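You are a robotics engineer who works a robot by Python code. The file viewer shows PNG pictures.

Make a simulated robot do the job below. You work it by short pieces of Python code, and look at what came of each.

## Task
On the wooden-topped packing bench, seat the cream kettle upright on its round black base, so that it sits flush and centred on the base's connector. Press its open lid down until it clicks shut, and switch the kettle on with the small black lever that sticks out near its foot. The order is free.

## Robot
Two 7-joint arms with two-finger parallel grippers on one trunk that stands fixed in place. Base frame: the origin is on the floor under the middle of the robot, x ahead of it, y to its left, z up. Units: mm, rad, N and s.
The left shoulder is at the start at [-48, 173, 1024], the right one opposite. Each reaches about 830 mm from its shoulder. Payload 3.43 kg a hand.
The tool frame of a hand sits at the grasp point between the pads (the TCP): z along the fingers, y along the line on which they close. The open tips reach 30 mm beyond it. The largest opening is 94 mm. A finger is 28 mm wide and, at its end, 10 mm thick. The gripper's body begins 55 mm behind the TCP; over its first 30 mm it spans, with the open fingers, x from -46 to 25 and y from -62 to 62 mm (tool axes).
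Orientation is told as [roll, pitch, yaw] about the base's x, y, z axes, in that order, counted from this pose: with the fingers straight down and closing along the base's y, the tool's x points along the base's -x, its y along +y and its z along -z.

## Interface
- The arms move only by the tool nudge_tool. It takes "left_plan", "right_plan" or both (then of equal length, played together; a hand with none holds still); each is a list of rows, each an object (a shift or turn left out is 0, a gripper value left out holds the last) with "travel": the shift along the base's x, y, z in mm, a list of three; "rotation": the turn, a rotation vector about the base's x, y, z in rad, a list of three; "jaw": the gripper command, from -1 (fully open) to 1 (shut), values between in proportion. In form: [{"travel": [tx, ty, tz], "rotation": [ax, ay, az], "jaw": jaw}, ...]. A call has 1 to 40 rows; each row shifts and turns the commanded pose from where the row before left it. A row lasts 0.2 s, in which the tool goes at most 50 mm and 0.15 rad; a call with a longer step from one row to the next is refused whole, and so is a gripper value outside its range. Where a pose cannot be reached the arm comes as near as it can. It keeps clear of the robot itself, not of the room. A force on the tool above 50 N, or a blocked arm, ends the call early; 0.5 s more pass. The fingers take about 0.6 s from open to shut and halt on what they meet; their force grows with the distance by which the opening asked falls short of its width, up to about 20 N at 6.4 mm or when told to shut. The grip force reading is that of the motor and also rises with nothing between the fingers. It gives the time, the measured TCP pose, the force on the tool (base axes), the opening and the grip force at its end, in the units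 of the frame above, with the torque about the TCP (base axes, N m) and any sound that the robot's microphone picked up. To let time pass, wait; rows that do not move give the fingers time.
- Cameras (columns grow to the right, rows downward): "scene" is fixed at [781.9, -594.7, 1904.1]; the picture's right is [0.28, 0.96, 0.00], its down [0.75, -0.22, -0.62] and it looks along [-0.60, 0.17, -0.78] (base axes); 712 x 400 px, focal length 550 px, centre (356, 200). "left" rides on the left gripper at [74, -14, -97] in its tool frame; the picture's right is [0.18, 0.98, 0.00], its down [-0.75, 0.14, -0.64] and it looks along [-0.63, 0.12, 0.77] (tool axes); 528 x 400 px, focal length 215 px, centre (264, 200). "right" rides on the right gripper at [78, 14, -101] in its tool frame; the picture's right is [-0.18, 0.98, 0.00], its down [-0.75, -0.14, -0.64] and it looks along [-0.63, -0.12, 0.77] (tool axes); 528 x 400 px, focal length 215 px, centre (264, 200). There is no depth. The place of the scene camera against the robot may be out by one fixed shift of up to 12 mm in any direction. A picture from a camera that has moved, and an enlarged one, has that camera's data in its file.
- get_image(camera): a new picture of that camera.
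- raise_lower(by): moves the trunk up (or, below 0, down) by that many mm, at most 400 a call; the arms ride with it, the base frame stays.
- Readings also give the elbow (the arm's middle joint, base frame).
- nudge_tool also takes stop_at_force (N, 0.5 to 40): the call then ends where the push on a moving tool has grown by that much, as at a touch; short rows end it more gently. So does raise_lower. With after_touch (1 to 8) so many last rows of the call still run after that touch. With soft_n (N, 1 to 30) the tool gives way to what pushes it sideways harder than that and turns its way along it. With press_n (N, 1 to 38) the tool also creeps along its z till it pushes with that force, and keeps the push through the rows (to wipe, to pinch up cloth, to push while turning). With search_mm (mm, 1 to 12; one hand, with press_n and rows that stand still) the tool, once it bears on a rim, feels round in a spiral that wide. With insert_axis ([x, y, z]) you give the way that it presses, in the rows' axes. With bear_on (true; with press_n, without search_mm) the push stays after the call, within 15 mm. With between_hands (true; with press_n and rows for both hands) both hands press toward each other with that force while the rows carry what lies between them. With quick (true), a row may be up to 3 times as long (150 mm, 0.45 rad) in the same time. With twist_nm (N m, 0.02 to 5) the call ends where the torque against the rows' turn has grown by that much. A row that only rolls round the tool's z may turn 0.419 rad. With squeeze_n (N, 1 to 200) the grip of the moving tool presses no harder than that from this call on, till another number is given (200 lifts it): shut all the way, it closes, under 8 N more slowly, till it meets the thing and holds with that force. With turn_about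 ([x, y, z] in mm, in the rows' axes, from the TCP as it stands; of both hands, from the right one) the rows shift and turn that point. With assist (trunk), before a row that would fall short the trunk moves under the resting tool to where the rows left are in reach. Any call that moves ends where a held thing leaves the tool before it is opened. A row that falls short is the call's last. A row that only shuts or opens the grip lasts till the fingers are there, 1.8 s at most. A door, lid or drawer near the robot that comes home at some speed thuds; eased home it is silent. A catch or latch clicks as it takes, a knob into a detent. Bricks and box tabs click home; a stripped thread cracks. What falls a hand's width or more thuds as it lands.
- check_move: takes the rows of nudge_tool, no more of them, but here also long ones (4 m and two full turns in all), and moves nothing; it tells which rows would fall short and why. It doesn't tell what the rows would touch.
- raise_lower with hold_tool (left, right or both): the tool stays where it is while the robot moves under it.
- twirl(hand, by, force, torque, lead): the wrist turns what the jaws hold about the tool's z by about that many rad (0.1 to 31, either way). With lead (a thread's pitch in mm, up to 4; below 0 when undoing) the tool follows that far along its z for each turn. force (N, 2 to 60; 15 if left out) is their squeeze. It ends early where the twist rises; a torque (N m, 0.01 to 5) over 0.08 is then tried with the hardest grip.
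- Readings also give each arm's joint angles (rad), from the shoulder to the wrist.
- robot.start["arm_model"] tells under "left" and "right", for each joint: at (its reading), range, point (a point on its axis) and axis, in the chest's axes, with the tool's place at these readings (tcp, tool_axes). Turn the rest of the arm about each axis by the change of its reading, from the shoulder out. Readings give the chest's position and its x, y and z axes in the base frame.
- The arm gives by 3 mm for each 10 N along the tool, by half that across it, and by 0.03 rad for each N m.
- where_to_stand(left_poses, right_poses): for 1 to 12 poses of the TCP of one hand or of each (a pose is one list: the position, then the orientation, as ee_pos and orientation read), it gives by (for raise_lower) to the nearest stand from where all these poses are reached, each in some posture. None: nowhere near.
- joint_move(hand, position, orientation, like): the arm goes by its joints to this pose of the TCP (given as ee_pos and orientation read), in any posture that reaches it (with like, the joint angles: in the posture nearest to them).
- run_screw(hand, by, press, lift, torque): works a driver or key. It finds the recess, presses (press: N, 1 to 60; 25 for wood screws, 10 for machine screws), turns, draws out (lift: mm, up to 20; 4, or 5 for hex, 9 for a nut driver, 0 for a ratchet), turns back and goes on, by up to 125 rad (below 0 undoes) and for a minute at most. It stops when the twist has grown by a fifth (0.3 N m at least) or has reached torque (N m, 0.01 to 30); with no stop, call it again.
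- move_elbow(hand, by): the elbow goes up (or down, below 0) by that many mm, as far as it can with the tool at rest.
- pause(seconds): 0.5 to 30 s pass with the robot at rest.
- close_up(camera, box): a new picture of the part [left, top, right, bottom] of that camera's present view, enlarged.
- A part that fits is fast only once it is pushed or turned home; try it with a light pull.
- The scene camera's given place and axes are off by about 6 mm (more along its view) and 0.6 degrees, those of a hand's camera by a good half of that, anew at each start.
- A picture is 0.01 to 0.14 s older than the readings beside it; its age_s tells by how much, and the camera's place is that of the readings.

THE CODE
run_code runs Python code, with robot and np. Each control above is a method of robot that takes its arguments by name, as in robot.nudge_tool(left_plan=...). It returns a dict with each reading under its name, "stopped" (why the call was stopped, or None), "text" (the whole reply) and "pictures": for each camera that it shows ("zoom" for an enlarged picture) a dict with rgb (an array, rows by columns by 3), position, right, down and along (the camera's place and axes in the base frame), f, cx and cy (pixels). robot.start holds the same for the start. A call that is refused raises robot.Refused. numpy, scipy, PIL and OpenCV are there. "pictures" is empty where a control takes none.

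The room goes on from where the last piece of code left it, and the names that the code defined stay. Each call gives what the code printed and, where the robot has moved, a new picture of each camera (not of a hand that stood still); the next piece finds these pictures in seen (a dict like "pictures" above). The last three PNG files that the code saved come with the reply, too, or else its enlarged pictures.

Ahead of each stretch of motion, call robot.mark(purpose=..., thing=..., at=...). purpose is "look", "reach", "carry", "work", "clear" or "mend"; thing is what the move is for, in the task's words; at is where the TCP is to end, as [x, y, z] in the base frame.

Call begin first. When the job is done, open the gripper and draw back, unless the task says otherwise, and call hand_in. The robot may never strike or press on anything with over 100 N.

Request:
begin()

```text
The code runs in /workdir/runs/start0.
t: 0.0
left_ee_pos: [296.4, -11.5, 1266.2]
left_orientation: [0.001, -0.003, -0.002]
left_wrist_force: [-0.6, 0.7, 0.1]
left_torque: [0.0, 0.0, 0.03]
left_grip_width: 93.9
left_grip_force: 0.0
left_joint angles: [-1.079, 0.461, -0.398, 0.841, -0.192, 1.995, 0.614]
left_elbow: [81.8, 131.8, 1317.3]
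right_ee_pos: [221.9, -287.2, 1266.8]
right_orientation: [-0.001, -0.001, -0.001]
right_wrist_force: [-0.2, -0.6, 0.2]
right_torque: [0.01, 0.0, 0.02]
right_grip_width: 94.0
right_grip_force: 0.0
right_joint angles: [0.408, -0.237, 0.45, 1.309, -0.265, 1.918, -0.093]
right_elbow: [-41.2, -249.7, 1338.9]
trunk travel left (down, up): [-299.0, 37.0]
chest position: [-78.0, -0.6, 1027.6]
chest axes: [[0.9922, 0.0002, -0.1244], [-0.0002, 1.0, 0.0], [0.1244, 0.0, 0.9922]]
at 0 s; pictures: scene, right, left
```

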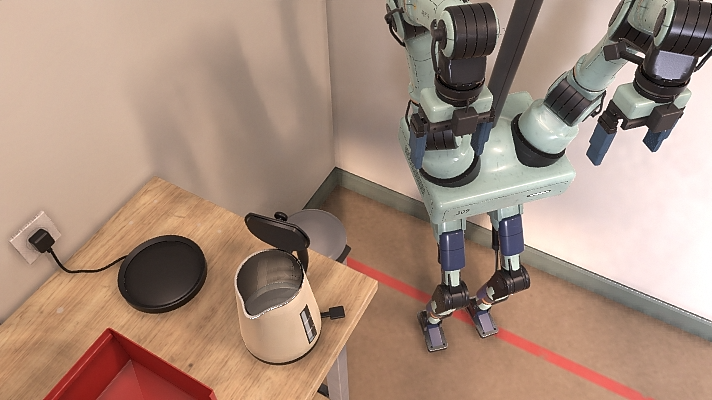

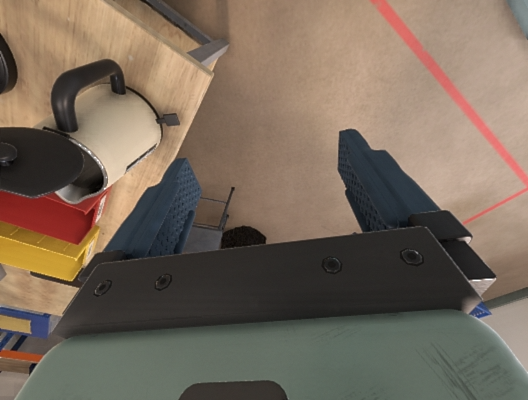

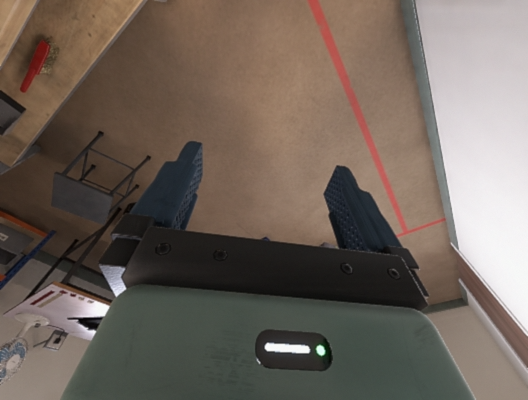

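```python
import json
from PIL import Image
print({k:(v if k not in('pictures','text') else '') for k,v in robot.start.items()})
for c,p in robot.start['pictures'].items():
    print(c,{k:v for k,v in p.items() if k!='rgb'})
z1=robot.close_up(camera='scene',box=[215,190,375,380])
z2=robot.close_up(camera='scene',box=[100,220,230,330])
z3=robot.close_up(camera='right',box=[0,30,220,230])
for z in (z1,z2,z3):
    p=z['pictures']['zoom'];print(p['rgb'].shape,{k:v for k,v in p.items() if k!='rgb'})
```

```text
{'stopped': None, 'text': '', 't': 0.0, 'left_ee_pos': [296.4, -11.5, 1266.2], 'left_orientation': [0.001, -0.003, -0.002], 'left_wrist_force': [-0.6, 0.7, 0.1], 'left_torque': [0.0, 0.0, 0.03], 'left_grip_width': 93.9, 'left_grip_force': 0.0, 'left_joint angles': [-1.079, 0.461, -0.398, 0.841, -0.192, 1.995, 0.614], 'left_elbow': [81.8, 131.8, 1317.3], 'right_ee_pos': [221.9, -287.2, 1266.8], 'right_orientation': [-0.001, -0.001, -0.001], 'right_wrist_force': [-0.2, -0.6, 0.2], 'right_torque': [0.01, 0.0, 0.02], 'right_grip_width': 94.0, 'right_grip_force': 0.0, 'right_joint angles': [0.408, -0.237, 0.45, 1.309, -0.265, 1.918, -0.093], 'right_elbow': [-41.2, -249.7, 1338.9], 'trunk travel left (down, up)': [-299.0, 37.0], 'chest position': [-78.0, -0.6, 1027.6], 'chest axes': [[0.9922, 0.0002, -0.1244], [-0.0002, 1.0, 0.0], [0.1244, 0.0, 0.9922]], 'pictures': '', 'arm_model': {'left': {'at': [-1.07774, 0.46147, -0.39794, 0.84125, -0.19234, 1.99561, 0.61418], 'range': [[-2.25147, 2.25147], [-1.46608, 2.05949], [-2.56563, 2.56563], [0.03491, 2.56563], [-2.86234, 2.86234], [-2.00713, 2.00713], [-3.00197, 3.00197]], 'point': [[30.0, 119.2, -148.5], [30.0, 173.4, 0.0], [50.4, 167.5, 94.4], [123.9, 130.5, 307.5], [177.5, 94.1, 385.8], [316.4, -12.4, 487.3], [325.2, -12.3,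 417.9]], 'axis': [[0.0, 0.3429, 0.9394], [0.8809, 0.4446, -0.1623], [-0.2107, 0.0615, -0.9756], [0.6478, 0.7562, -0.0923], [-0.6862, 0.5266, -0.5018], [0.5727, 0.8164, 0.0737], [-0.1258, -0.0014, 0.9921]], 'slides': [False, False, False, False, False, False, False], 'tcp': [342.2, -12.2, 284.0], 'tool_axes': [[-0.9921, 0.0014, -0.1258], [0.0012, 1.0, 0.0015], [0.1258, 0.0014, -0.9921]]}, 'right': {'at': [0.40841, -0.23736, 0.4496, 1.30847, -0.26512, 1.91777, -0.09285], 'range': [[-2.25147, 2.25147], [-1.46608, 2.05949], [-2.56563, 2.56563], [0.03491, 2.56563], [-2.86234, 2.86234], [-2.00713, 2.00713], [-3.00197, 3.00197]], 'point': [[30.0, -119.2, -148.5], [30.0, -173.4, 0.0], [9.1, -197.2, 91.4], [-4.9, -253.5, 312.4], [63.1, -270.0, 386.0], [242.5, -287.7, 478.0], [251.3, -287.6, 408.5]], 'axis': [[0.0, 0.3429, -0.9394], [0.3972, 0.8621, 0.3147], [-0.2158, -0.2456, 0.9451], [-0.03, 0.9691, 0.2449], [0.8866, -0.0873, 0.4542], [0.092, 0.9957, 0.0119], [0.1247, 0.0003, -0.9922]], 'slides': [False, False, False, False, False, False, False], 'tcp': [268.1, -287.6, 274.6], 'tool_axes': [[-0.9922, -0.0001, -0.1247], [-0.0001, 1.0, 0.0003], [0.1247, 0.0003, -0.9922]]}}}
scene {'position': array([ 781.9, -594.7, 1904.1]), 'right': array([0.2807, 0.9598, 0.    ]), 'down': array([ 0.7519, -0.2199, -0.6215]), 'along': array([-0.5965,  0.1745, -0.7834]), 'f': 549.5, 'cx': 356.0, 'cy': 200.0, 'age_s': 0.026}
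right {'position': array([ 144.9, -272.8, 1366.1]), 'right': array([1.843e-01, 9.829e-01, 2.000e-04]), 'down': array([ 0.7533, -0.1415,  0.6422]), 'along': array([ 0.6313, -0.1183, -0.7665]), 'f': 214.8, 'cx': 264.0, 'cy': 200.0, 'age_s': 0.052}
left {'position': array([ 221.3,  -26.5, 1362.7]), 'right': array([-0.1818,  0.9833,  0.0016]), 'down': array([0.7533, 0.1383, 0.643 ]), 'along': array([ 0.6321,  0.1181, -0.7658]), 'f': 214.8, 'cx': 264.0, 'cy': 200.0, 'age_s': 0.018}
(400, 712, 3) {'position': array([ 781.9, -594.7, 1904.1]), 'right': array([0.2807, 0.9598, 0.    ]), 'down': array([ 0.7519, -0.2199, -0.6215]), 'along': array([-0.5965,  0.1745, -0.7834]), 'f': 1156.8, 'cx': 484.4, 'cy': 21.1, 'age_s': 0.026}
(400, 712, 3) {'position': array([ 781.9, -594.7, 1904.1]), 'right': array([0.2807, 0.9598, 0.    ]), 'down': array([ 0.7519, -0.2199, -0.6215]), 'along': array([-0.5965,  0.1745, -0.7834]), 'f': 1998.2, 'cx': 1050.5, 'cy': -72.7, 'age_s': 0.026}
(400, 528, 3) {'position': array([ 144.9, -272.8, 1366.1]), 'right': array([1.843e-01, 9.829e-01, 2.000e-04]), 'down': array([ 0.7533, -0.1415,  0.6422]), 'along': array([ 0.6313, -0.1183, -0.7665]), 'f': 429.7, 'cx': 528.0, 'cy': 340.0, 'age_s': 0.052}
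at 0 s; pictures: 002_zoom.png, 003_zoom.png, 004_zoom.png
```

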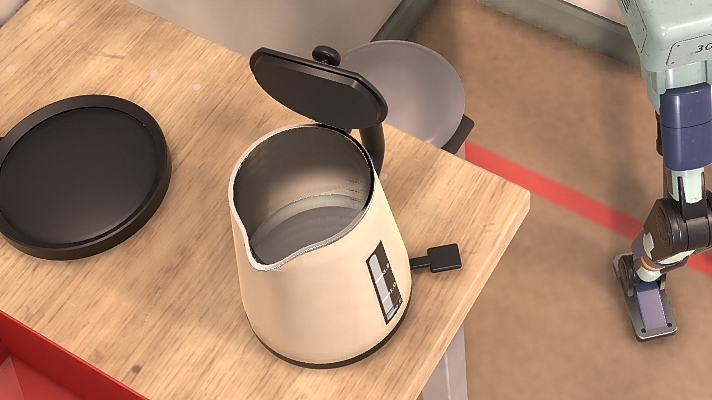

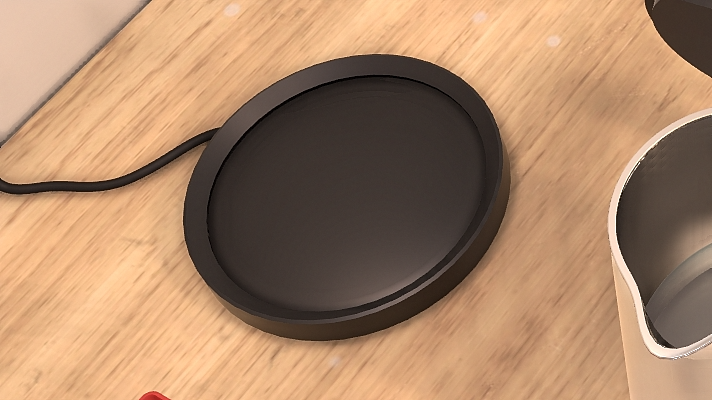

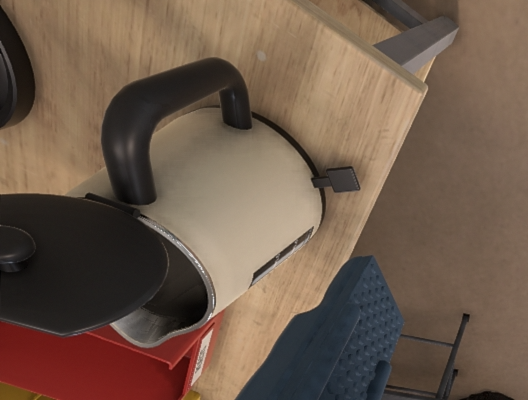

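```python
import cv2
def Z(cam,box,name=None,gain=1.0,gamma=1.0):
    p=robot.close_up(camera=cam,box=box)['pictures']['zoom']
    if name:
        im=p['rgb'].astype(float)/255
        im=np.clip(im**gamma*gain,0,1)
        Image.fromarray((im*255).astype(np.uint8)).resize((im.shape[1]*2,im.shape[0]*2),Image.LANCZOS).save(name)
    return p
def ray(p,u,v,s=1):
    u=u/s;v=v/s
    d=np.array(p['along'])+np.array(p['right'])*(u-p['cx'])/p['f']+np.array(p['down'])*(v-p['cy'])/p['f']
    return np.array(p['position'],float),d/np.linalg.norm(d)
def onz(p,u,v,z,s=1):
    o,d=ray(p,u,v,s);return o+d*(z-o[2])/d[2]
def tri(*rs):
    A=np.zeros((3,3));b=np.zeros(3)
    for o,d in rs:
        M=np.eye(3)-np.outer(d,d);A+=M;b+=M@o
    X=np.linalg.solve(A,b)
    return X,[round(float(np.linalg.norm(np.cross(X-o,d))),1) for o,d in rs]
def proj(p,X,s=1):
    X=np.atleast_2d(X)-np.array(p['position'])
    z=X@np.array(p['along'])
    return np.stack([p['cx']+p['f']*(X@np.array(p['right']))/z,p['cy']+p['f']*(X@np.array(p['down']))/z],1)*s
np.set_printoptions(precision=2,suppress=True)
sA=Z('scene',[230,195,390,375],'a.png',gamma=0.7)
rA=Z('right',[0,40,220,215],'b.png',gamma=0.7)
sB=Z('scene',[230,200,340,280],'c.png',gamma=0.6)
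```

```text
at 0 s; pictures: a.png, b.png, c.png
```

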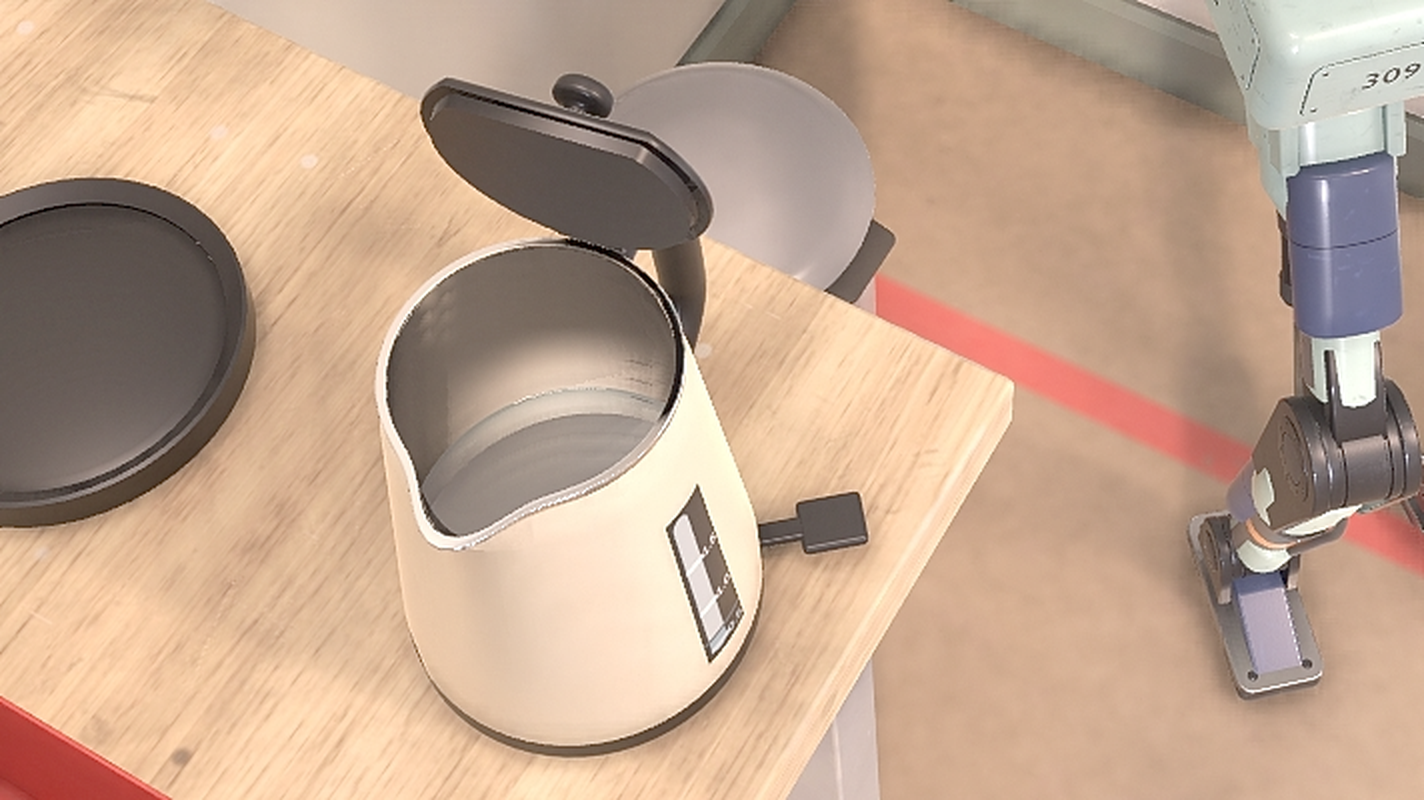

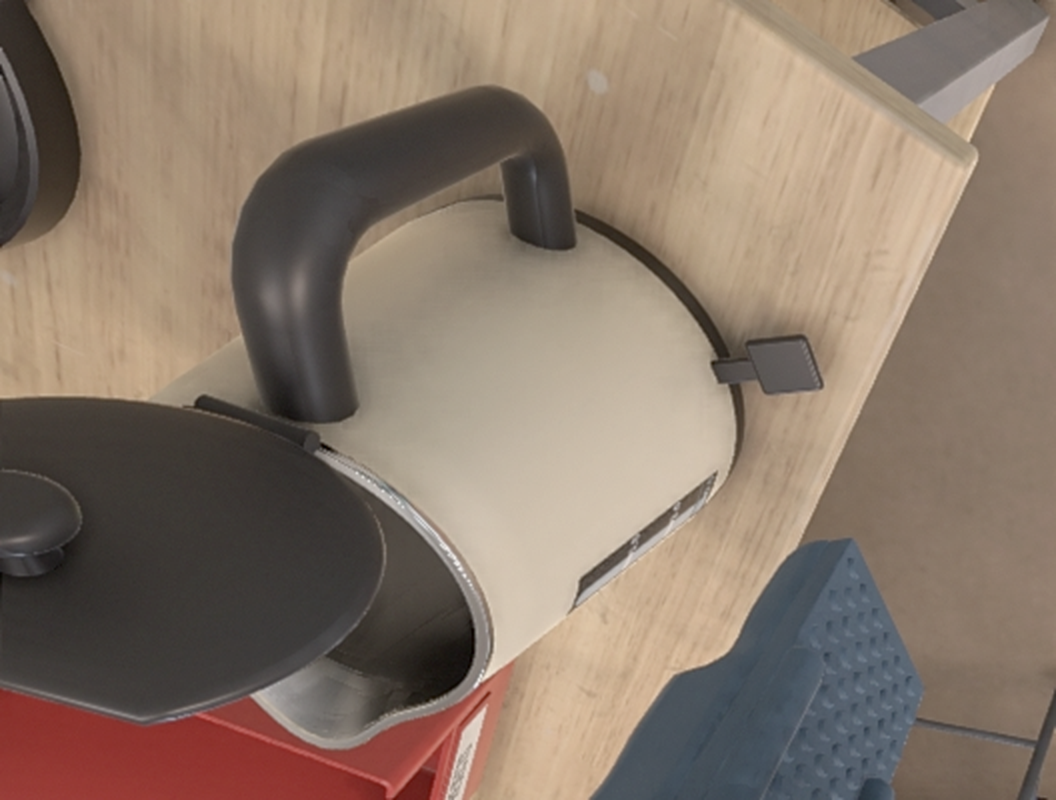

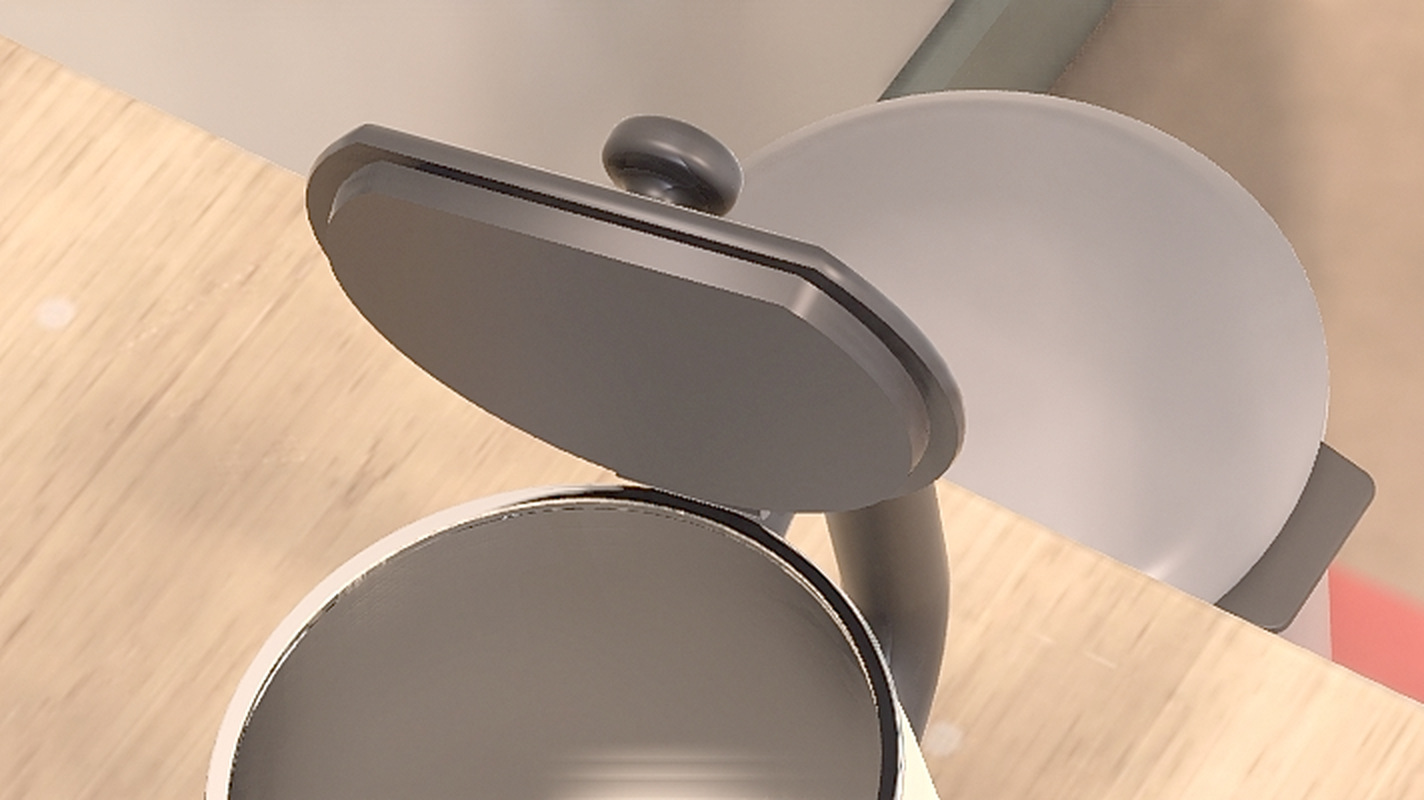

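```python
pts={
'corner':((1010,382),(968,165)),
'spot':((704,351),(597,82)),
'lever':((833,521),(784,364)),
'spout':((452,548),(340,748)),
'lidcorner':((652,133),(143,721)),
'knob':((583,93),(22,512)),
'win top near':((699,485),(580,580)),
'win bot near':((744,613),(717,472)),
'hinge end':((630,254),(313,441)),
}
for k,(a,b) in pts.items():
    print(k,*tri(ray(sA,*a,2),ray(rA,*b,2)))
```

```text
corner [ 215.07 -388.05  867.42] [6.6, 6.6]
spot [ 158.07 -527.24  875.37] [8.4, 8.4]
lever [ 275.28 -493.61  896.39] [8.1, 8.1]
spout [ 334.2  -648.94 1072.97] [6.2, 6.2]
lidcorner [ 248.2  -544.3  1182.84] [6.7, 6.7]
knob [ 203.48 -562.31 1154.82] [4.8, 4.8]
win top near [ 306.84 -553.54 1021.67] [7.6, 7.6]
win bot near [ 314.35 -543.46  911.06] [7.7, 7.7]
hinge end [ 223.55 -559.44 1074.57] [9.1, 9.1]
at 0 s; pictures: none, as the robot has not moved
```

```python
from scipy.spatial.transform import Rotation as R
R0=np.array([[-1,0,0],[0,1,0],[0,0,-1.]])
def Rtool(o): return R.from_euler('xyz',o).as_matrix()@R0
def ori(M): return R.from_matrix(M@R0.T).as_euler('xyz')
def draw(p,name,P=[],curves=[],s=2,gamma=0.7):
    im=(np.clip((p['rgb']/255.)**gamma,0,1)*255).astype(np.uint8)
    im=np.array(Image.fromarray(im).resize((im.shape[1]*s,im.shape[0]*s),Image.LANCZOS))
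    for X in P:
        u,v=proj(p,X,s)[0]; cv2.circle(im,(int(u),int(v)),3,(255,0,0),-1)
    cols=[(0,255,0),(0,200,255),(255,0,255),(255,255,0),(255,80,0)]
    for i,c in enumerate(curves):
        uv=proj(p,c,s)
        cv2.polylines(im,[np.round(uv*16).astype(np.int32)],False,cols[i%5],1,cv2.LINE_AA,4)
    Image.fromarray(im).save(name)
def tips(st,h):
    M=Rtool(st[h+'_orientation']);t=np.array(st[h+'_ee_pos']);w=st[h+'_grip_width']/2
    return [t+M@np.array([x,sy*(w+dy),30]) for sy in(-1,1) for x in (-7,7) for dy in (0,10)]
f1=Z('scene',[400,110,500,180]);draw(f1,'a.png',tips(robot.start,'right'))
f2=Z('scene',[580,105,680,175]);draw(f2,'b.png',tips(robot.start,'left'))
draw(robot.start['pictures']['right'],'c.png',tips(robot.start,'right'))
```

```text
at 0 s; pictures: a.png, b.png, c.png
```

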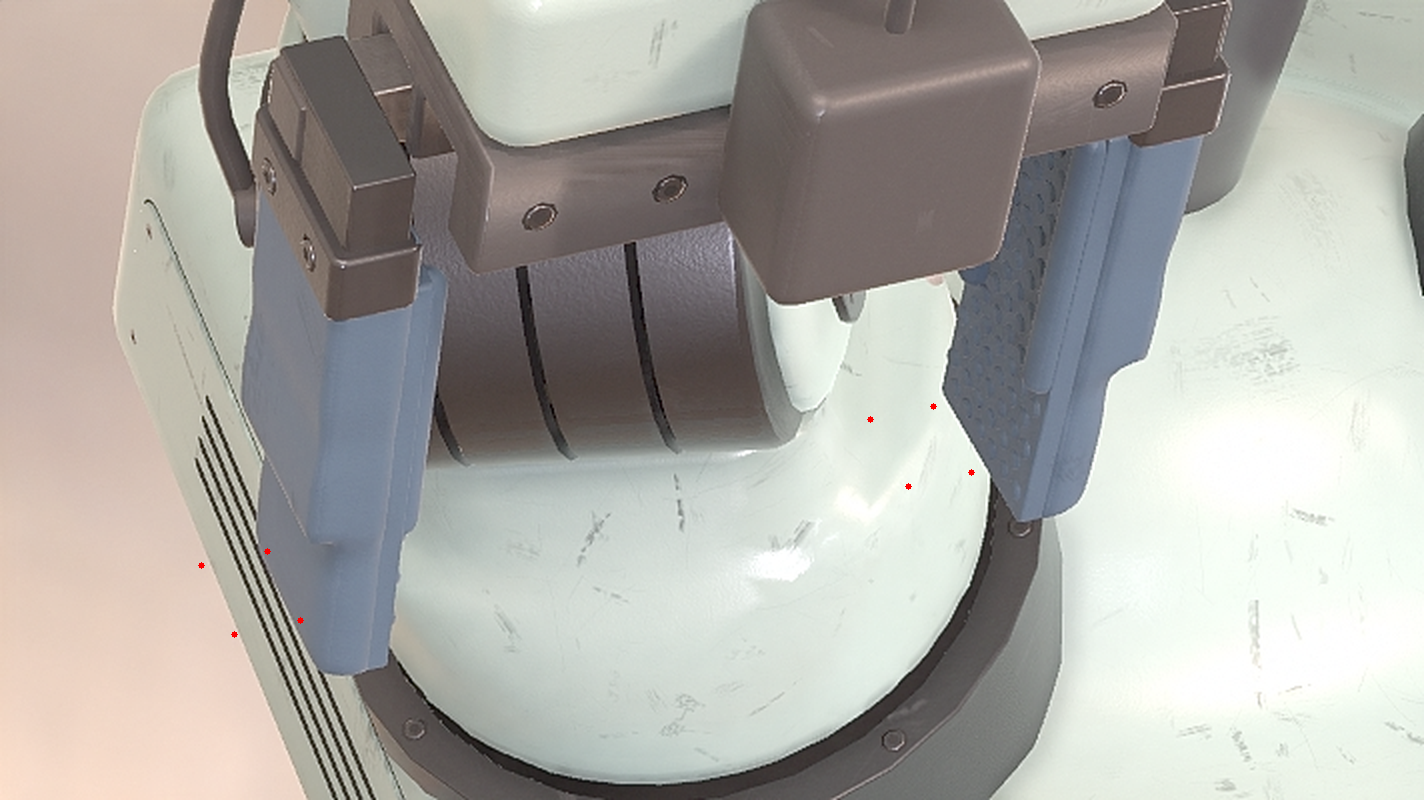

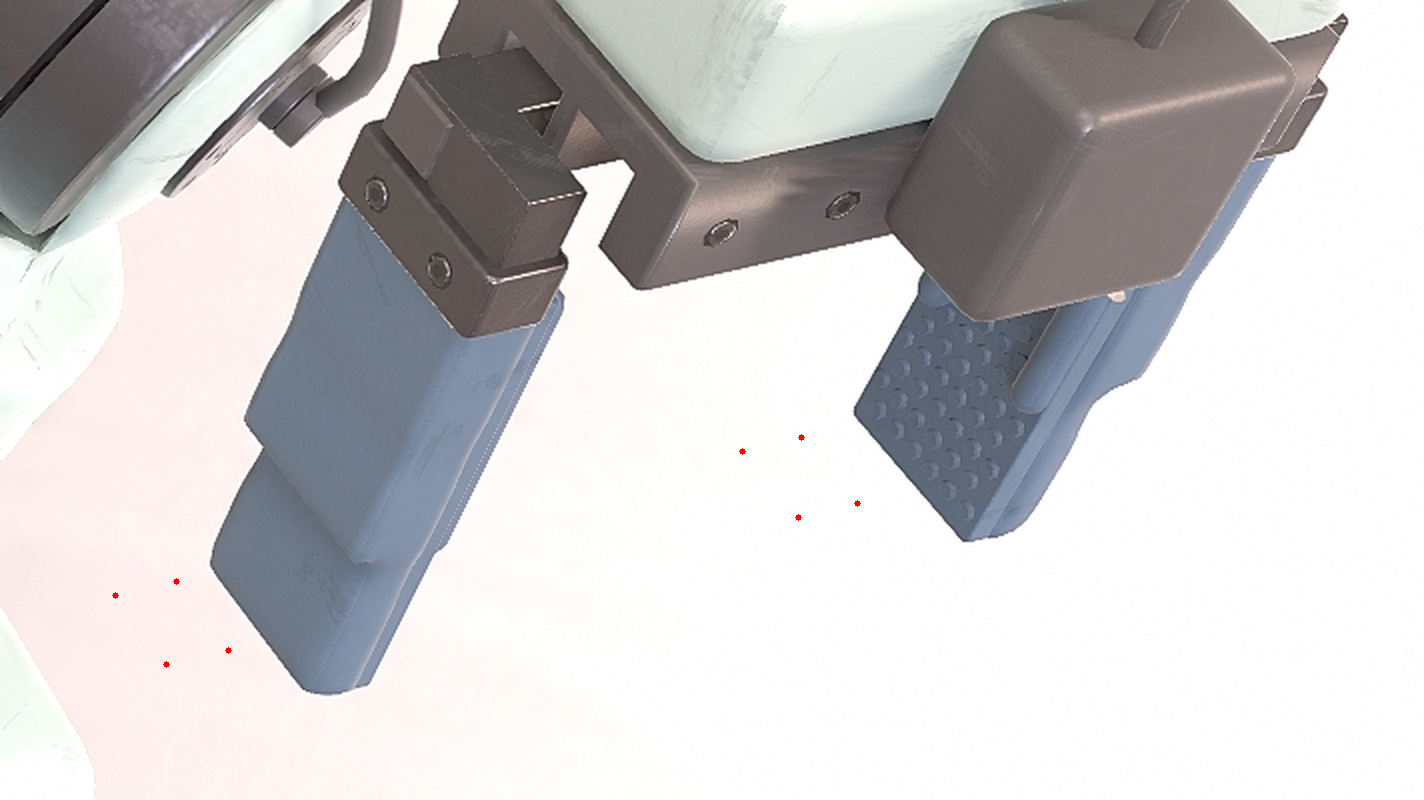

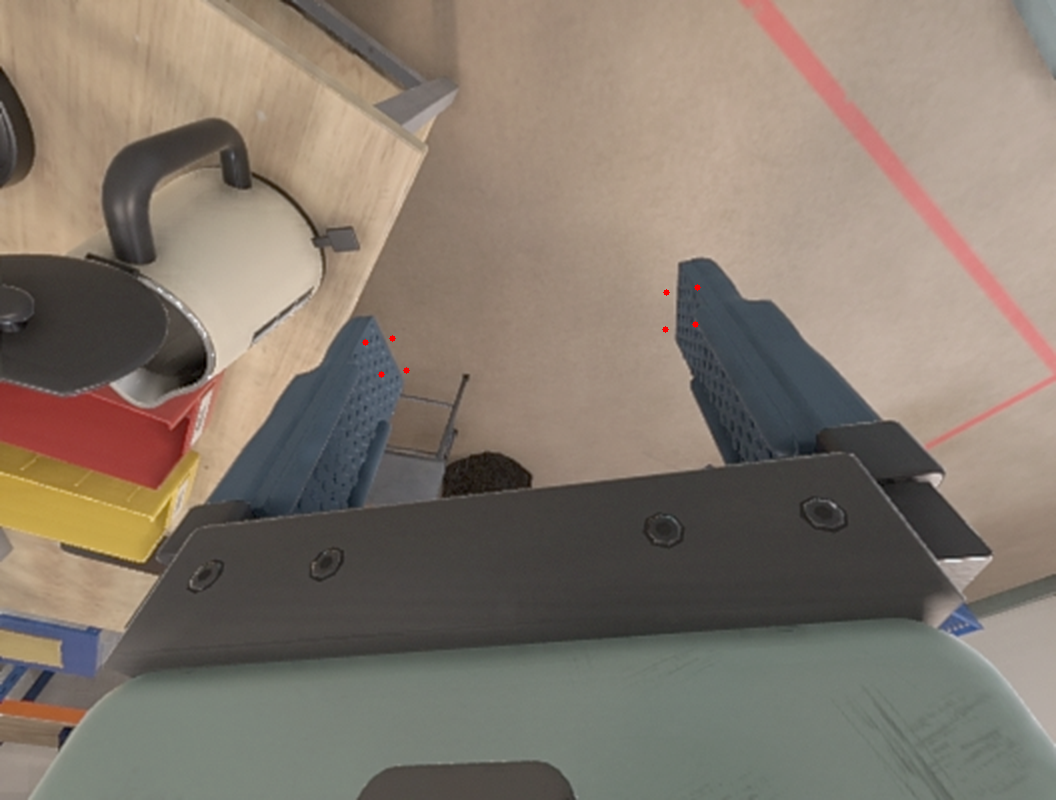

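```python
g1=Z('right',[160,115,370,215],'a.png',gamma=0.6)
g2=Z('right',[110,30,240,135],'b.png',gamma=0.8)
g3=Z('scene',[290,255,390,345],'c.png',gamma=1.2)
```

```text
at 0 s; pictures: a.png, b.png, c.png
```

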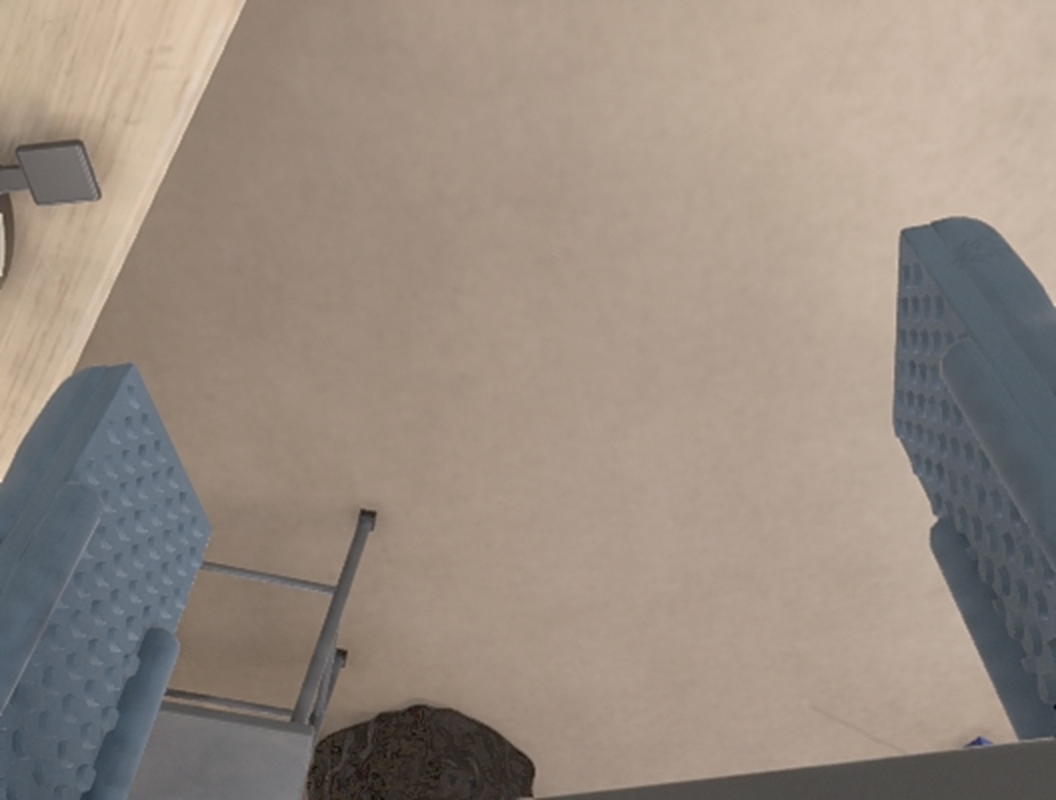

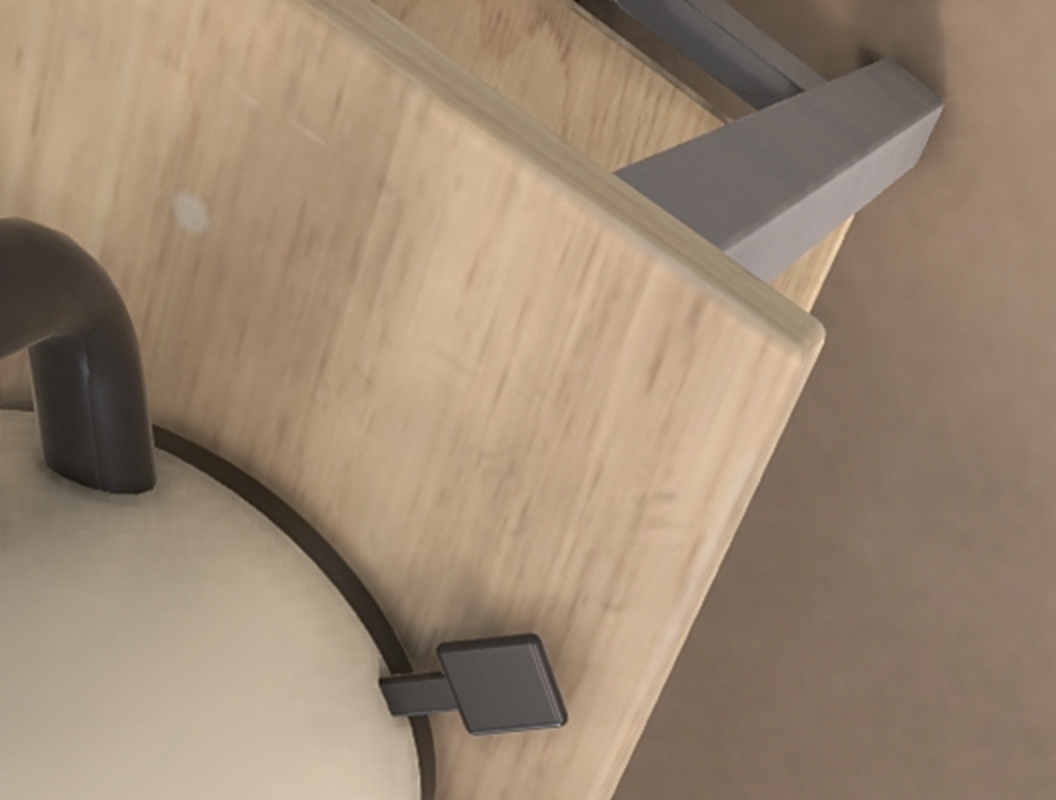

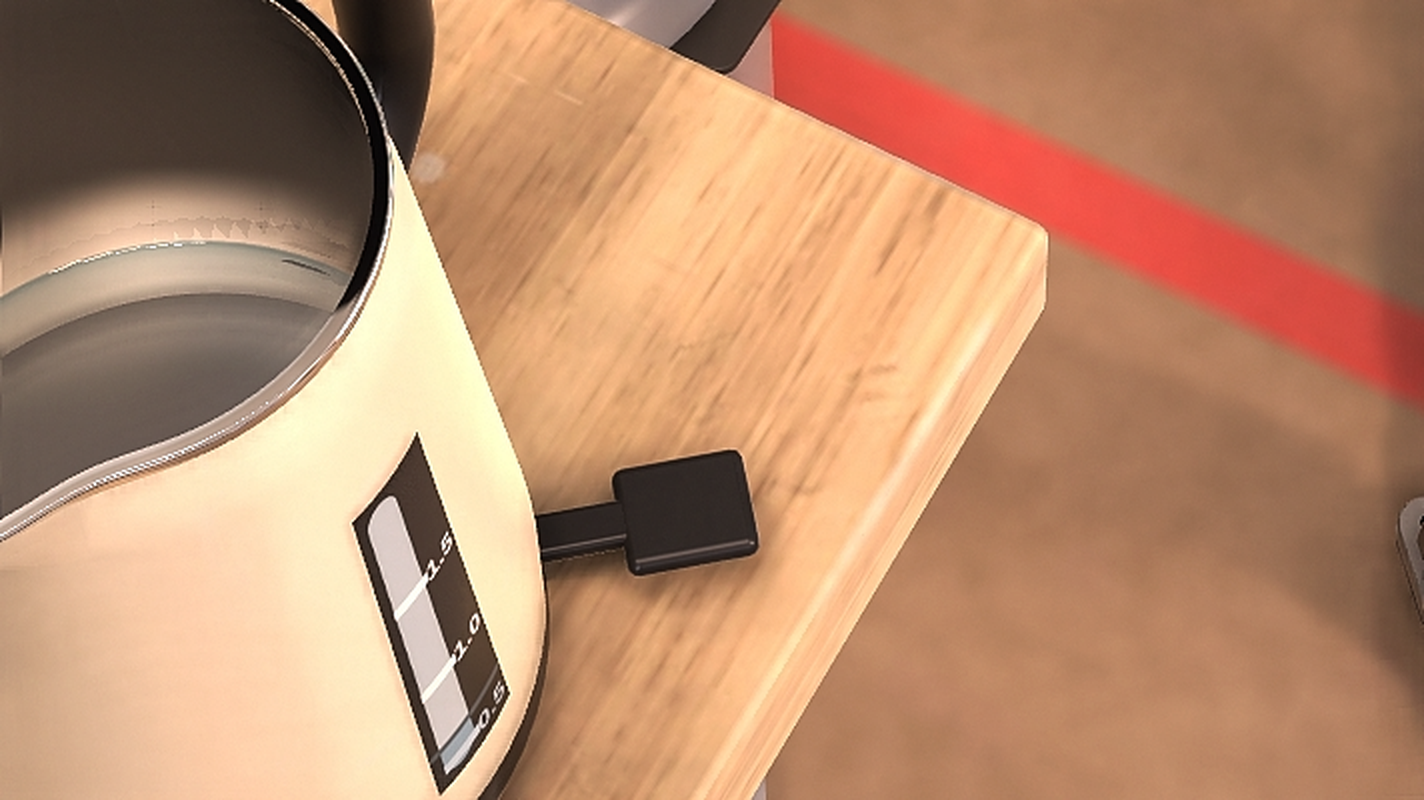

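```python
from scipy.optimize import least_squares
st=robot.start
def tag(p,cam,state):
    p['cam']=cam
    if cam!='scene':
        p['M']=Rtool(state[cam+'_orientation']);p['t']=np.array(state[cam+'_ee_pos'])
    return p
for p in (sA,sB,f1,f2,g3,st['pictures']['scene']): tag(p,'scene',st)
for p in (rA,g1,g2,st['pictures']['right']): tag(p,'right',st)
CAL=np.zeros(12)
def C(p,cal=None):
    cal=CAL if cal is None else cal
    q=dict(p)
    if p['cam']=='scene':
        dR=R.from_rotvec(cal[3:6]).as_matrix();dt=cal[0:3]
    else:
        dR=R.from_rotvec(p['M']@cal[9:12]).as_matrix();dt=p['M']@cal[6:9]
    q['position']=np.array(p['position'])+dt
    for k in('right','down','along'): q[k]=dR@np.array(p[k])
    return q
def T(state,h,v): return np.array(state[h+'_ee_pos'])+Rtool(state[h+'_orientation'])@np.array(v,float)
# (pic,uv,state,hand,sx,sy)
known=[(f1,(944,388),st,'right',1,1),(f1,(1024,520),st,'right',-1,1),(f1,(387,665),st,'right',-1,-1),
(f2,(854,412),st,'left',1,1),(f2,(965,541),st,'left',-1,1),(f2,(369,685),st,'left',-1,-1),
(g1,(132,363),st,'right',1,-1),(g1,(212,532),st,'right',-1,-1),(g1,(901,230),st,'right',1,1),(g1,(894,430),st,'right',-1,1)]
match={
'spot':[(g3,(430,167)),(g2,(191,213))],
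'scr':[(g3,(582,103)),(g2,(325,143))],
'mark':[(g3,(880,370)),(g2,(660,497))],
'lever':[(g3,(684,507)),(g2,(499,685))],
'spout':[(sA,(452,548)),(rA,(340,748))],
'lidcorner':[(sB,(820,246)),(rA,(143,721))],
'wt':[(g3,(417,433)),(rA,(580,580))],
'wb':[(g3,(510,692)),(rA,(717,472))],
}
table=['spot','scr','mark']
def solve():
    global CAL,PT,ZT
    keys=list(match)
    X0=np.concatenate([tri(*[ray(p,*uv,2) for p,uv in match[k]])[0] for k in keys])
    def res(x,verbose=False):
        cal=x[:12];hw,tz,zt=x[12:15];X=x[15:].reshape(-1,3)
        r=list(cal[0:3]/8)+list(cal[3:6]/0.007)+list(cal[6:9]/2.2)+list(cal[9:12]/0.004)+[(hw-13.5)/1,(tz-30)/0.7]
        for p,uv,s,h,sx,sy in known:
            P=T(s,h,[sx*hw,sy*s[h+'_grip_width']/2,tz]);q=C(p,cal)
            e=(proj(q,P,2)[0]-uv)/2/p['f']*np.linalg.norm(P-q['position'])
            if verbose: print('tip',p['cam'],e)
            r+=list(e/(0.8 if p['cam']=='scene' else 0.4))
        for k,P in zip(keys,X):
            es=[]
            for p,uv in match[k]:
                q=C(p,cal);e=(proj(q,P,2)[0]-uv)/2/p['f']*((P-q['position'])@q['along'])
                r+=list(e/0.8);es.append(e)
            if k in table: r.append((P[2]-zt)/0.2)
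            if verbose: print(k,P,np.array(es).ravel())
        return np.array(r)
    s=least_squares(res,np.concatenate([np.zeros(12),[13.5,30,870],X0]),x_scale='jac')
    res(s.x,True);CAL=s.x[:12];ZT=s.x[14];PT=dict(zip(keys,s.x[15:].reshape(-1,3)))
    sd=np.sqrt(np.diag(np.linalg.inv(s.jac.T@s.jac)))
    print(CAL[:3],CAL[3:6]*57.3,CAL[6:9],CAL[9:]*57.3,s.x[12:15],'sd',sd[14:18],s.cost)
solve()
```

```text
tip scene [-0.79 -0.31]
tip scene [-1.23 -0.16]
tip scene [ 0.78 -1.07]
tip scene [-0.46  0.22]
tip scene [-0.12  0.71]
tip scene [ 1.24 -0.24]
tip right [0.42 0.09]
tip right [0.38 0.11]
tip right [-0.29 -0.01]
tip right [-0.34 -0.16]
spot [ 158.99 -531.11  878.87] [-0.04 -0.06  0.04  0.03]
scr [ 152.08 -491.46  878.86] [ 0.32  0.06 -0.32  0.03]
mark [ 241.65 -442.88  878.87] [-0.23  0.06  0.23 -0.07]
lever [ 274.58 -497.77  902.63] [-0.21 -0.1   0.2   0.04]
spout [ 333.23 -649.8  1073.93] [ 0.43  0.33 -0.4  -0.08]
lidcorner [ 248.57 -547.49 1181.43] [ 0.64  0.61 -0.6  -0.12]
wt [ 305.42 -555.73 1024.2 ] [-0.02 -0.01  0.02  0.  ]
wb [ 312.91 -546.02  915.83] [-0.29 -0.14  0.28  0.06]
[-10.15   3.52 -11.12] [-0.47  0.18  0.34] [-6.44 -0.42  7.1 ] [ 0.21 -0.07  0.12] [ 13.7   29.19 878.87] sd [3.45 1.47 1.92 3.45] 22.327217644644257
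at 0 s; pictures: none, as the robot has not moved
```

```python
def solve():
    global CAL,PT,ZT
    keys=list(match)
    X0=np.concatenate([tri(*[ray(p,*uv,2) for p,uv in match[k]])[0] for k in keys])
    def res(x,verbose=False):
        cal=x[:12];hw,tz,zt,dy=x[12:16];X=x[16:].reshape(-1,3)
        r=list(cal[0:3]/8)+list(cal[3:6]/0.007)+list(cal[6:9]/2.2)+list(cal[9:12]/0.004)+[(hw-13.5)/1,(tz-30)/1,(dy-1)/2]
        for p,uv,s,h,sx,sy in known:
            P=T(s,h,[sx*hw,sy*(s[h+'_grip_width']/2+dy),tz]);q=C(p,cal)
            e=(proj(q,P,2)[0]-uv)/2/p['f']*np.linalg.norm(P-q['position'])
            if verbose: print('tip',p['cam'],e)
            r+=list(e/(0.8 if p['cam']=='scene' else 0.4))
        for k,P in zip(keys,X):
            es=[]
            for p,uv in match[k]:
                q=C(p,cal);e=(proj(q,P,2)[0]-uv)/2/p['f']*((P-q['position'])@q['along'])
                r+=list(e/0.8);es.append(e)
            if k in table: r.append((P[2]-zt)/0.2)
            if verbose: print(k,P,np.array(es).ravel())
        return np.array(r)
    s=least_squares(res,np.concatenate([np.zeros(12),[13.5,30,870,1],X0]),x_scale='jac')
    res(s.x,True);CAL=s.x[:12];ZT=s.x[14];PT=dict(zip(keys,s.x[16:].reshape(-1,3)))
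    sd=np.sqrt(np.diag(np.linalg.inv(s.jac.T@s.jac)))
    print(CAL[:3],CAL[3:6]*57.3,CAL[6:9],CAL[9:]*57.3,s.x[12:16],'sd',sd[14:19],s.cost)
solve()
b1=tag(Z('scene',[108,228,218,320],'a.png',gamma=0.55),'scene',st)
k1=tag(Z('scene',[225,240,335,372],'b.png',gamma=1.0),'scene',st)
```

```text
tip scene [ 0.48 -0.45]
tip scene [0.37 0.06]
tip scene [-0.29 -0.14]
tip scene [-0.37 -0.42]
tip scene [0.47 0.46]
tip scene [-0.76  0.29]
tip right [0.21 0.13]
tip right [0.09 0.08]
tip right [-0.08  0.05]
tip right [-0.19 -0.23]
spot [ 157.55 -531.42  879.16] [-0.19 -0.04  0.19 -0.03]
scr [ 150.58 -491.64  879.15] [ 0.18 -0.01 -0.18  0.05]
mark [ 240.6  -442.95  879.16] [-0.07 -0.    0.07 -0.01]
lever [ 273.74 -498.09  903.  ] [-0.06 -0.03  0.06  0.01]
spout [ 332.93 -650.74 1075.32] [ 0.34  0.26 -0.32 -0.07]
lidcorner [ 248.05 -548.7  1183.09] [ 0.06  0.06 -0.06 -0.01]
wt [ 304.95 -556.5  1025.14] [-0.06 -0.03  0.05  0.01]
wb [ 312.27 -546.47  916.46] [-0.08 -0.04  0.08  0.02]
[ -8.15   0.68 -10.94] [-0.41  0.33  0.2 ] [-4.34 -0.42  3.47] [ 0.09 -0.08  0.01] [ 14.05  29.11 879.15   1.56] sd [3.52 0.31 1.49 1.91 3.52] 8.95211949190454
at 0 s; pictures: a.png, b.png
```

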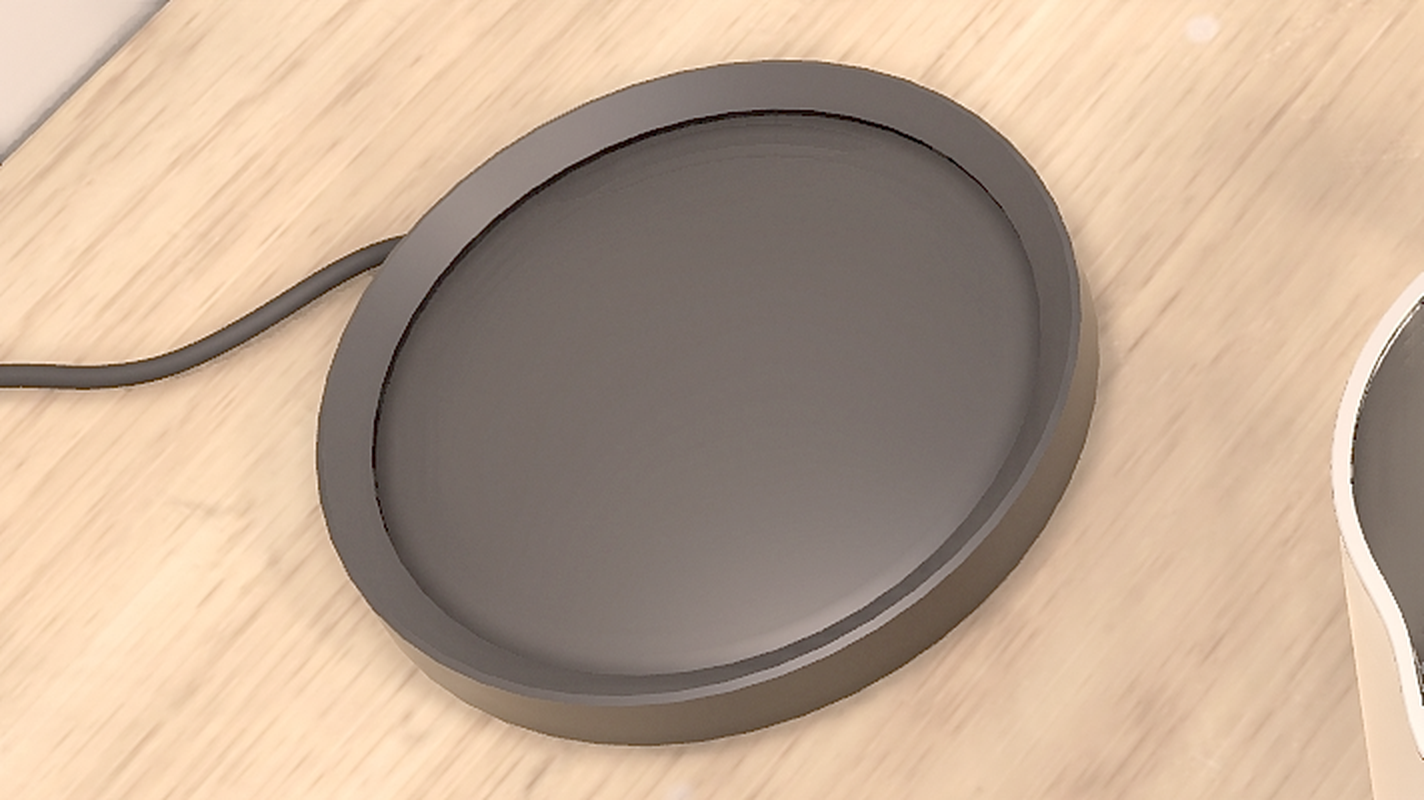

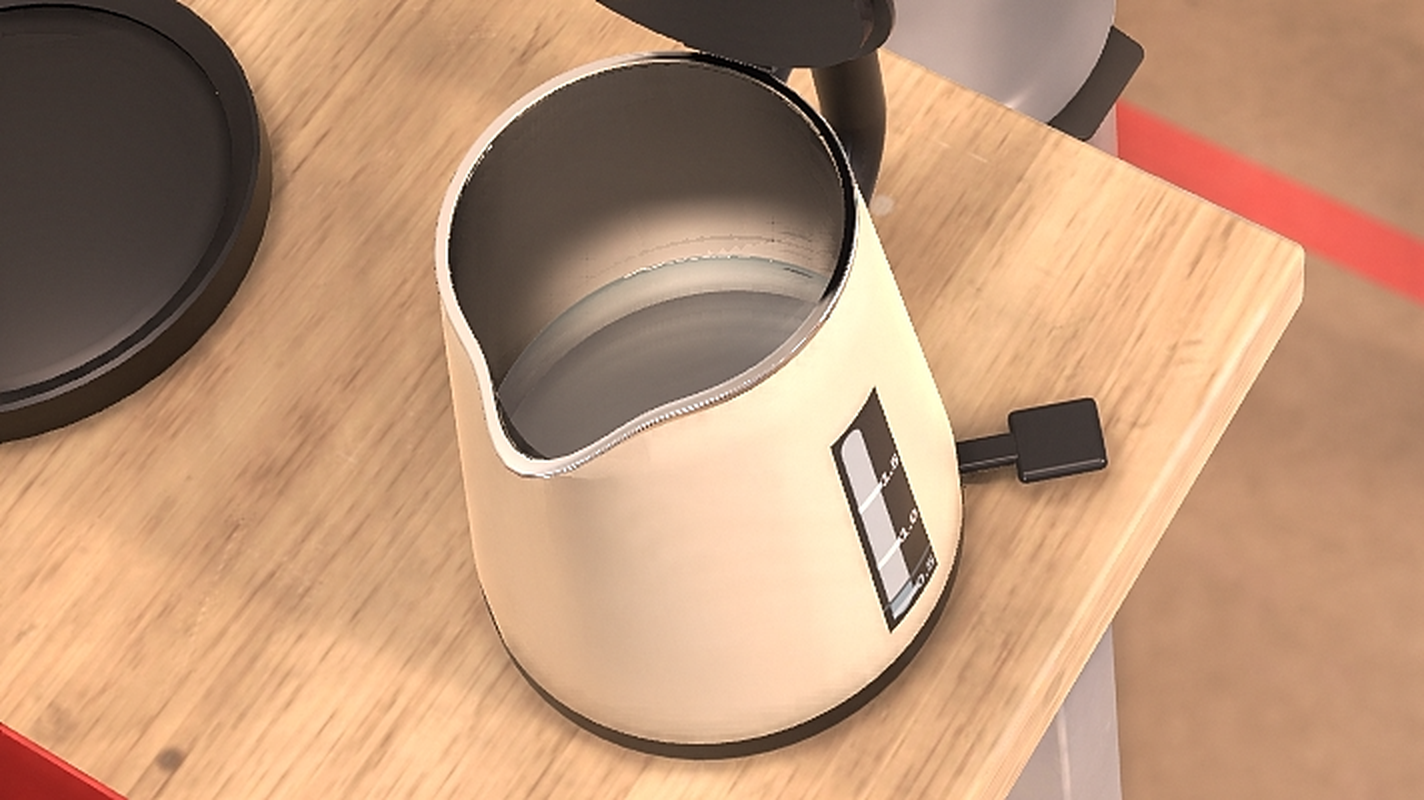

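```python
def fitc(P):
    P=np.array(P)[:,:2];A=np.c_[2*P,np.ones(len(P))];s=np.linalg.lstsq(A,(P**2).sum(1),rcond=None)[0]
    c=s[:2];r=np.sqrt(s[2]+c@c);return c,round(r,1),round(float(np.std(np.linalg.norm(P-c,axis=1))),2)
def circ(c,r,z,n=90):
    a=np.linspace(0,2*np.pi,n);return np.c_[c[0]+r*np.cos(a),c[1]+r*np.sin(a),np.full(n,z)]
btop=[(317,455),(350,325),(408,233),(550,122),(700,67),(800,60),(950,100),(1040,180),(1080,300),(1050,440),(950,565),(800,667),(620,705),(450,672),(350,575)]
bbot=[(480,710),(560,736),(650,745),(800,716),(950,625),(1050,505),(1098,370)]
bin_=[(372,460),(400,340),(500,213),(640,131),(780,110),(900,135),(985,188),(385,528)]
print('bot',fitc([onz(C(b1),*uv,ZT,2) for uv in bbot]))
for h in(16,20,24): print(h,fitc([onz(C(b1),*uv,ZT+h,2) for uv in btop]))
for h in(10,14,18): print(h,'in',fitc([onz(C(b1),*uv,ZT+h,2) for uv in bin_]))
kb=[(520,672),(580,726),(640,752),(710,759),(800,742),(880,692),(935,622)]
print('foot',fitc([onz(C(k1),*uv,ZT,2) for uv in kb]))
kb2=[(160,425),(260,488),(340,565),(400,655),(432,740),(436,790)]
print('foot r',fitc([onz(C(g2),*uv,ZT,2) for uv in kb2]))
print('foot both',fitc([onz(C(g2),*uv,ZT,2) for uv in kb2]+[onz(C(k1),*uv,ZT,2) for uv in kb]+[onz(C(rA),485,196,ZT,2)]))
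kr=[(436,245),(460,165),(520,100),(600,60),(670,51),(830,125),(859,205),(840,300),(790,362),(740,394)]
for z in(1068,1075,1082): print(z,fitc([onz(C(k1),*uv,z,2) for uv in kr]))
for k,(a,b) in pts.items():
    print(k,*tri(ray(C(sA),*a,2),ray(C(rA),*b,2)))
S0=C(st['pictures']['scene'])
for n,uv in dict(tc=(377,281),tb=(156,176),tw=(0,325),te=(312,400)).items(): print(n,onz(S0,*uv,ZT))
print('wall corner floor',onz(S0,337,180,0),onz(S0,712,340,0),onz(S0,305,215,0))
```

```text
bot (array([  72.92, -827.82]), np.float64(91.1), 0.51)
16 (array([  71.25, -827.88]), np.float64(90.8), 0.49)
20 (array([  74.07, -826.94]), np.float64(90.4), 0.49)
24 (array([  76.88, -826.  ]), np.float64(90.1), 0.49)
10 in (array([  70.82, -828.16]), np.float64(79.6), 0.44)
14 in (array([  73.62, -827.23]), np.float64(79.2), 0.44)
18 in (array([  76.42, -826.3 ]), np.float64(78.9), 0.43)
foot (array([ 263.5 , -609.49]), np.float64(78.2), 0.18)
foot r (array([ 267.66, -621.08]), np.float64(87.0), 0.18)
foot both (array([ 264.72, -610.1 ]), np.float64(77.2), 0.86)
1068 (array([ 261.21, -609.06]), np.float64(60.6), 0.26)
1075 (array([ 265.56, -608.93]), np.float64(60.1), 0.25)
1082 (array([ 269.91, -608.8 ]), np.float64(59.6), 0.25)
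corner [ 214.41 -393.61  875.  ] [1.5, 1.5]
spot [ 157.74 -531.69  879.1 ] [0.4, 0.4]
lever [ 273.75 -497.5   902.03] [0.3, 0.3]
spout [ 332.92 -650.77 1075.45] [0.3, 0.3]
lidcorner [ 248.36 -548.03 1183.07] [0.5, 0.5]
knob [ 203.82 -566.39 1154.92] [1.3, 1.3]
win top near [ 305.39 -556.45 1024.77] [0.5, 0.5]
win bot near [ 312.39 -546.58  916.36] [0.1, 0.1]
hinge end [ 223.28 -563.16 1075.74] [2.3, 2.3]
tc [ 215.88 -395.76  879.15]
tb [-219.2  -827.99  879.15]
tw [   98.8  -1153.26   879.15]
te [ 420.4  -584.83  879.15]
wall corner floor [-820.49 -240.42   -0.  ] [311.1  872.72   0.  ] [-667.05 -424.18    0.  ]
at 0 s; pictures: none, as the robot has not moved
```

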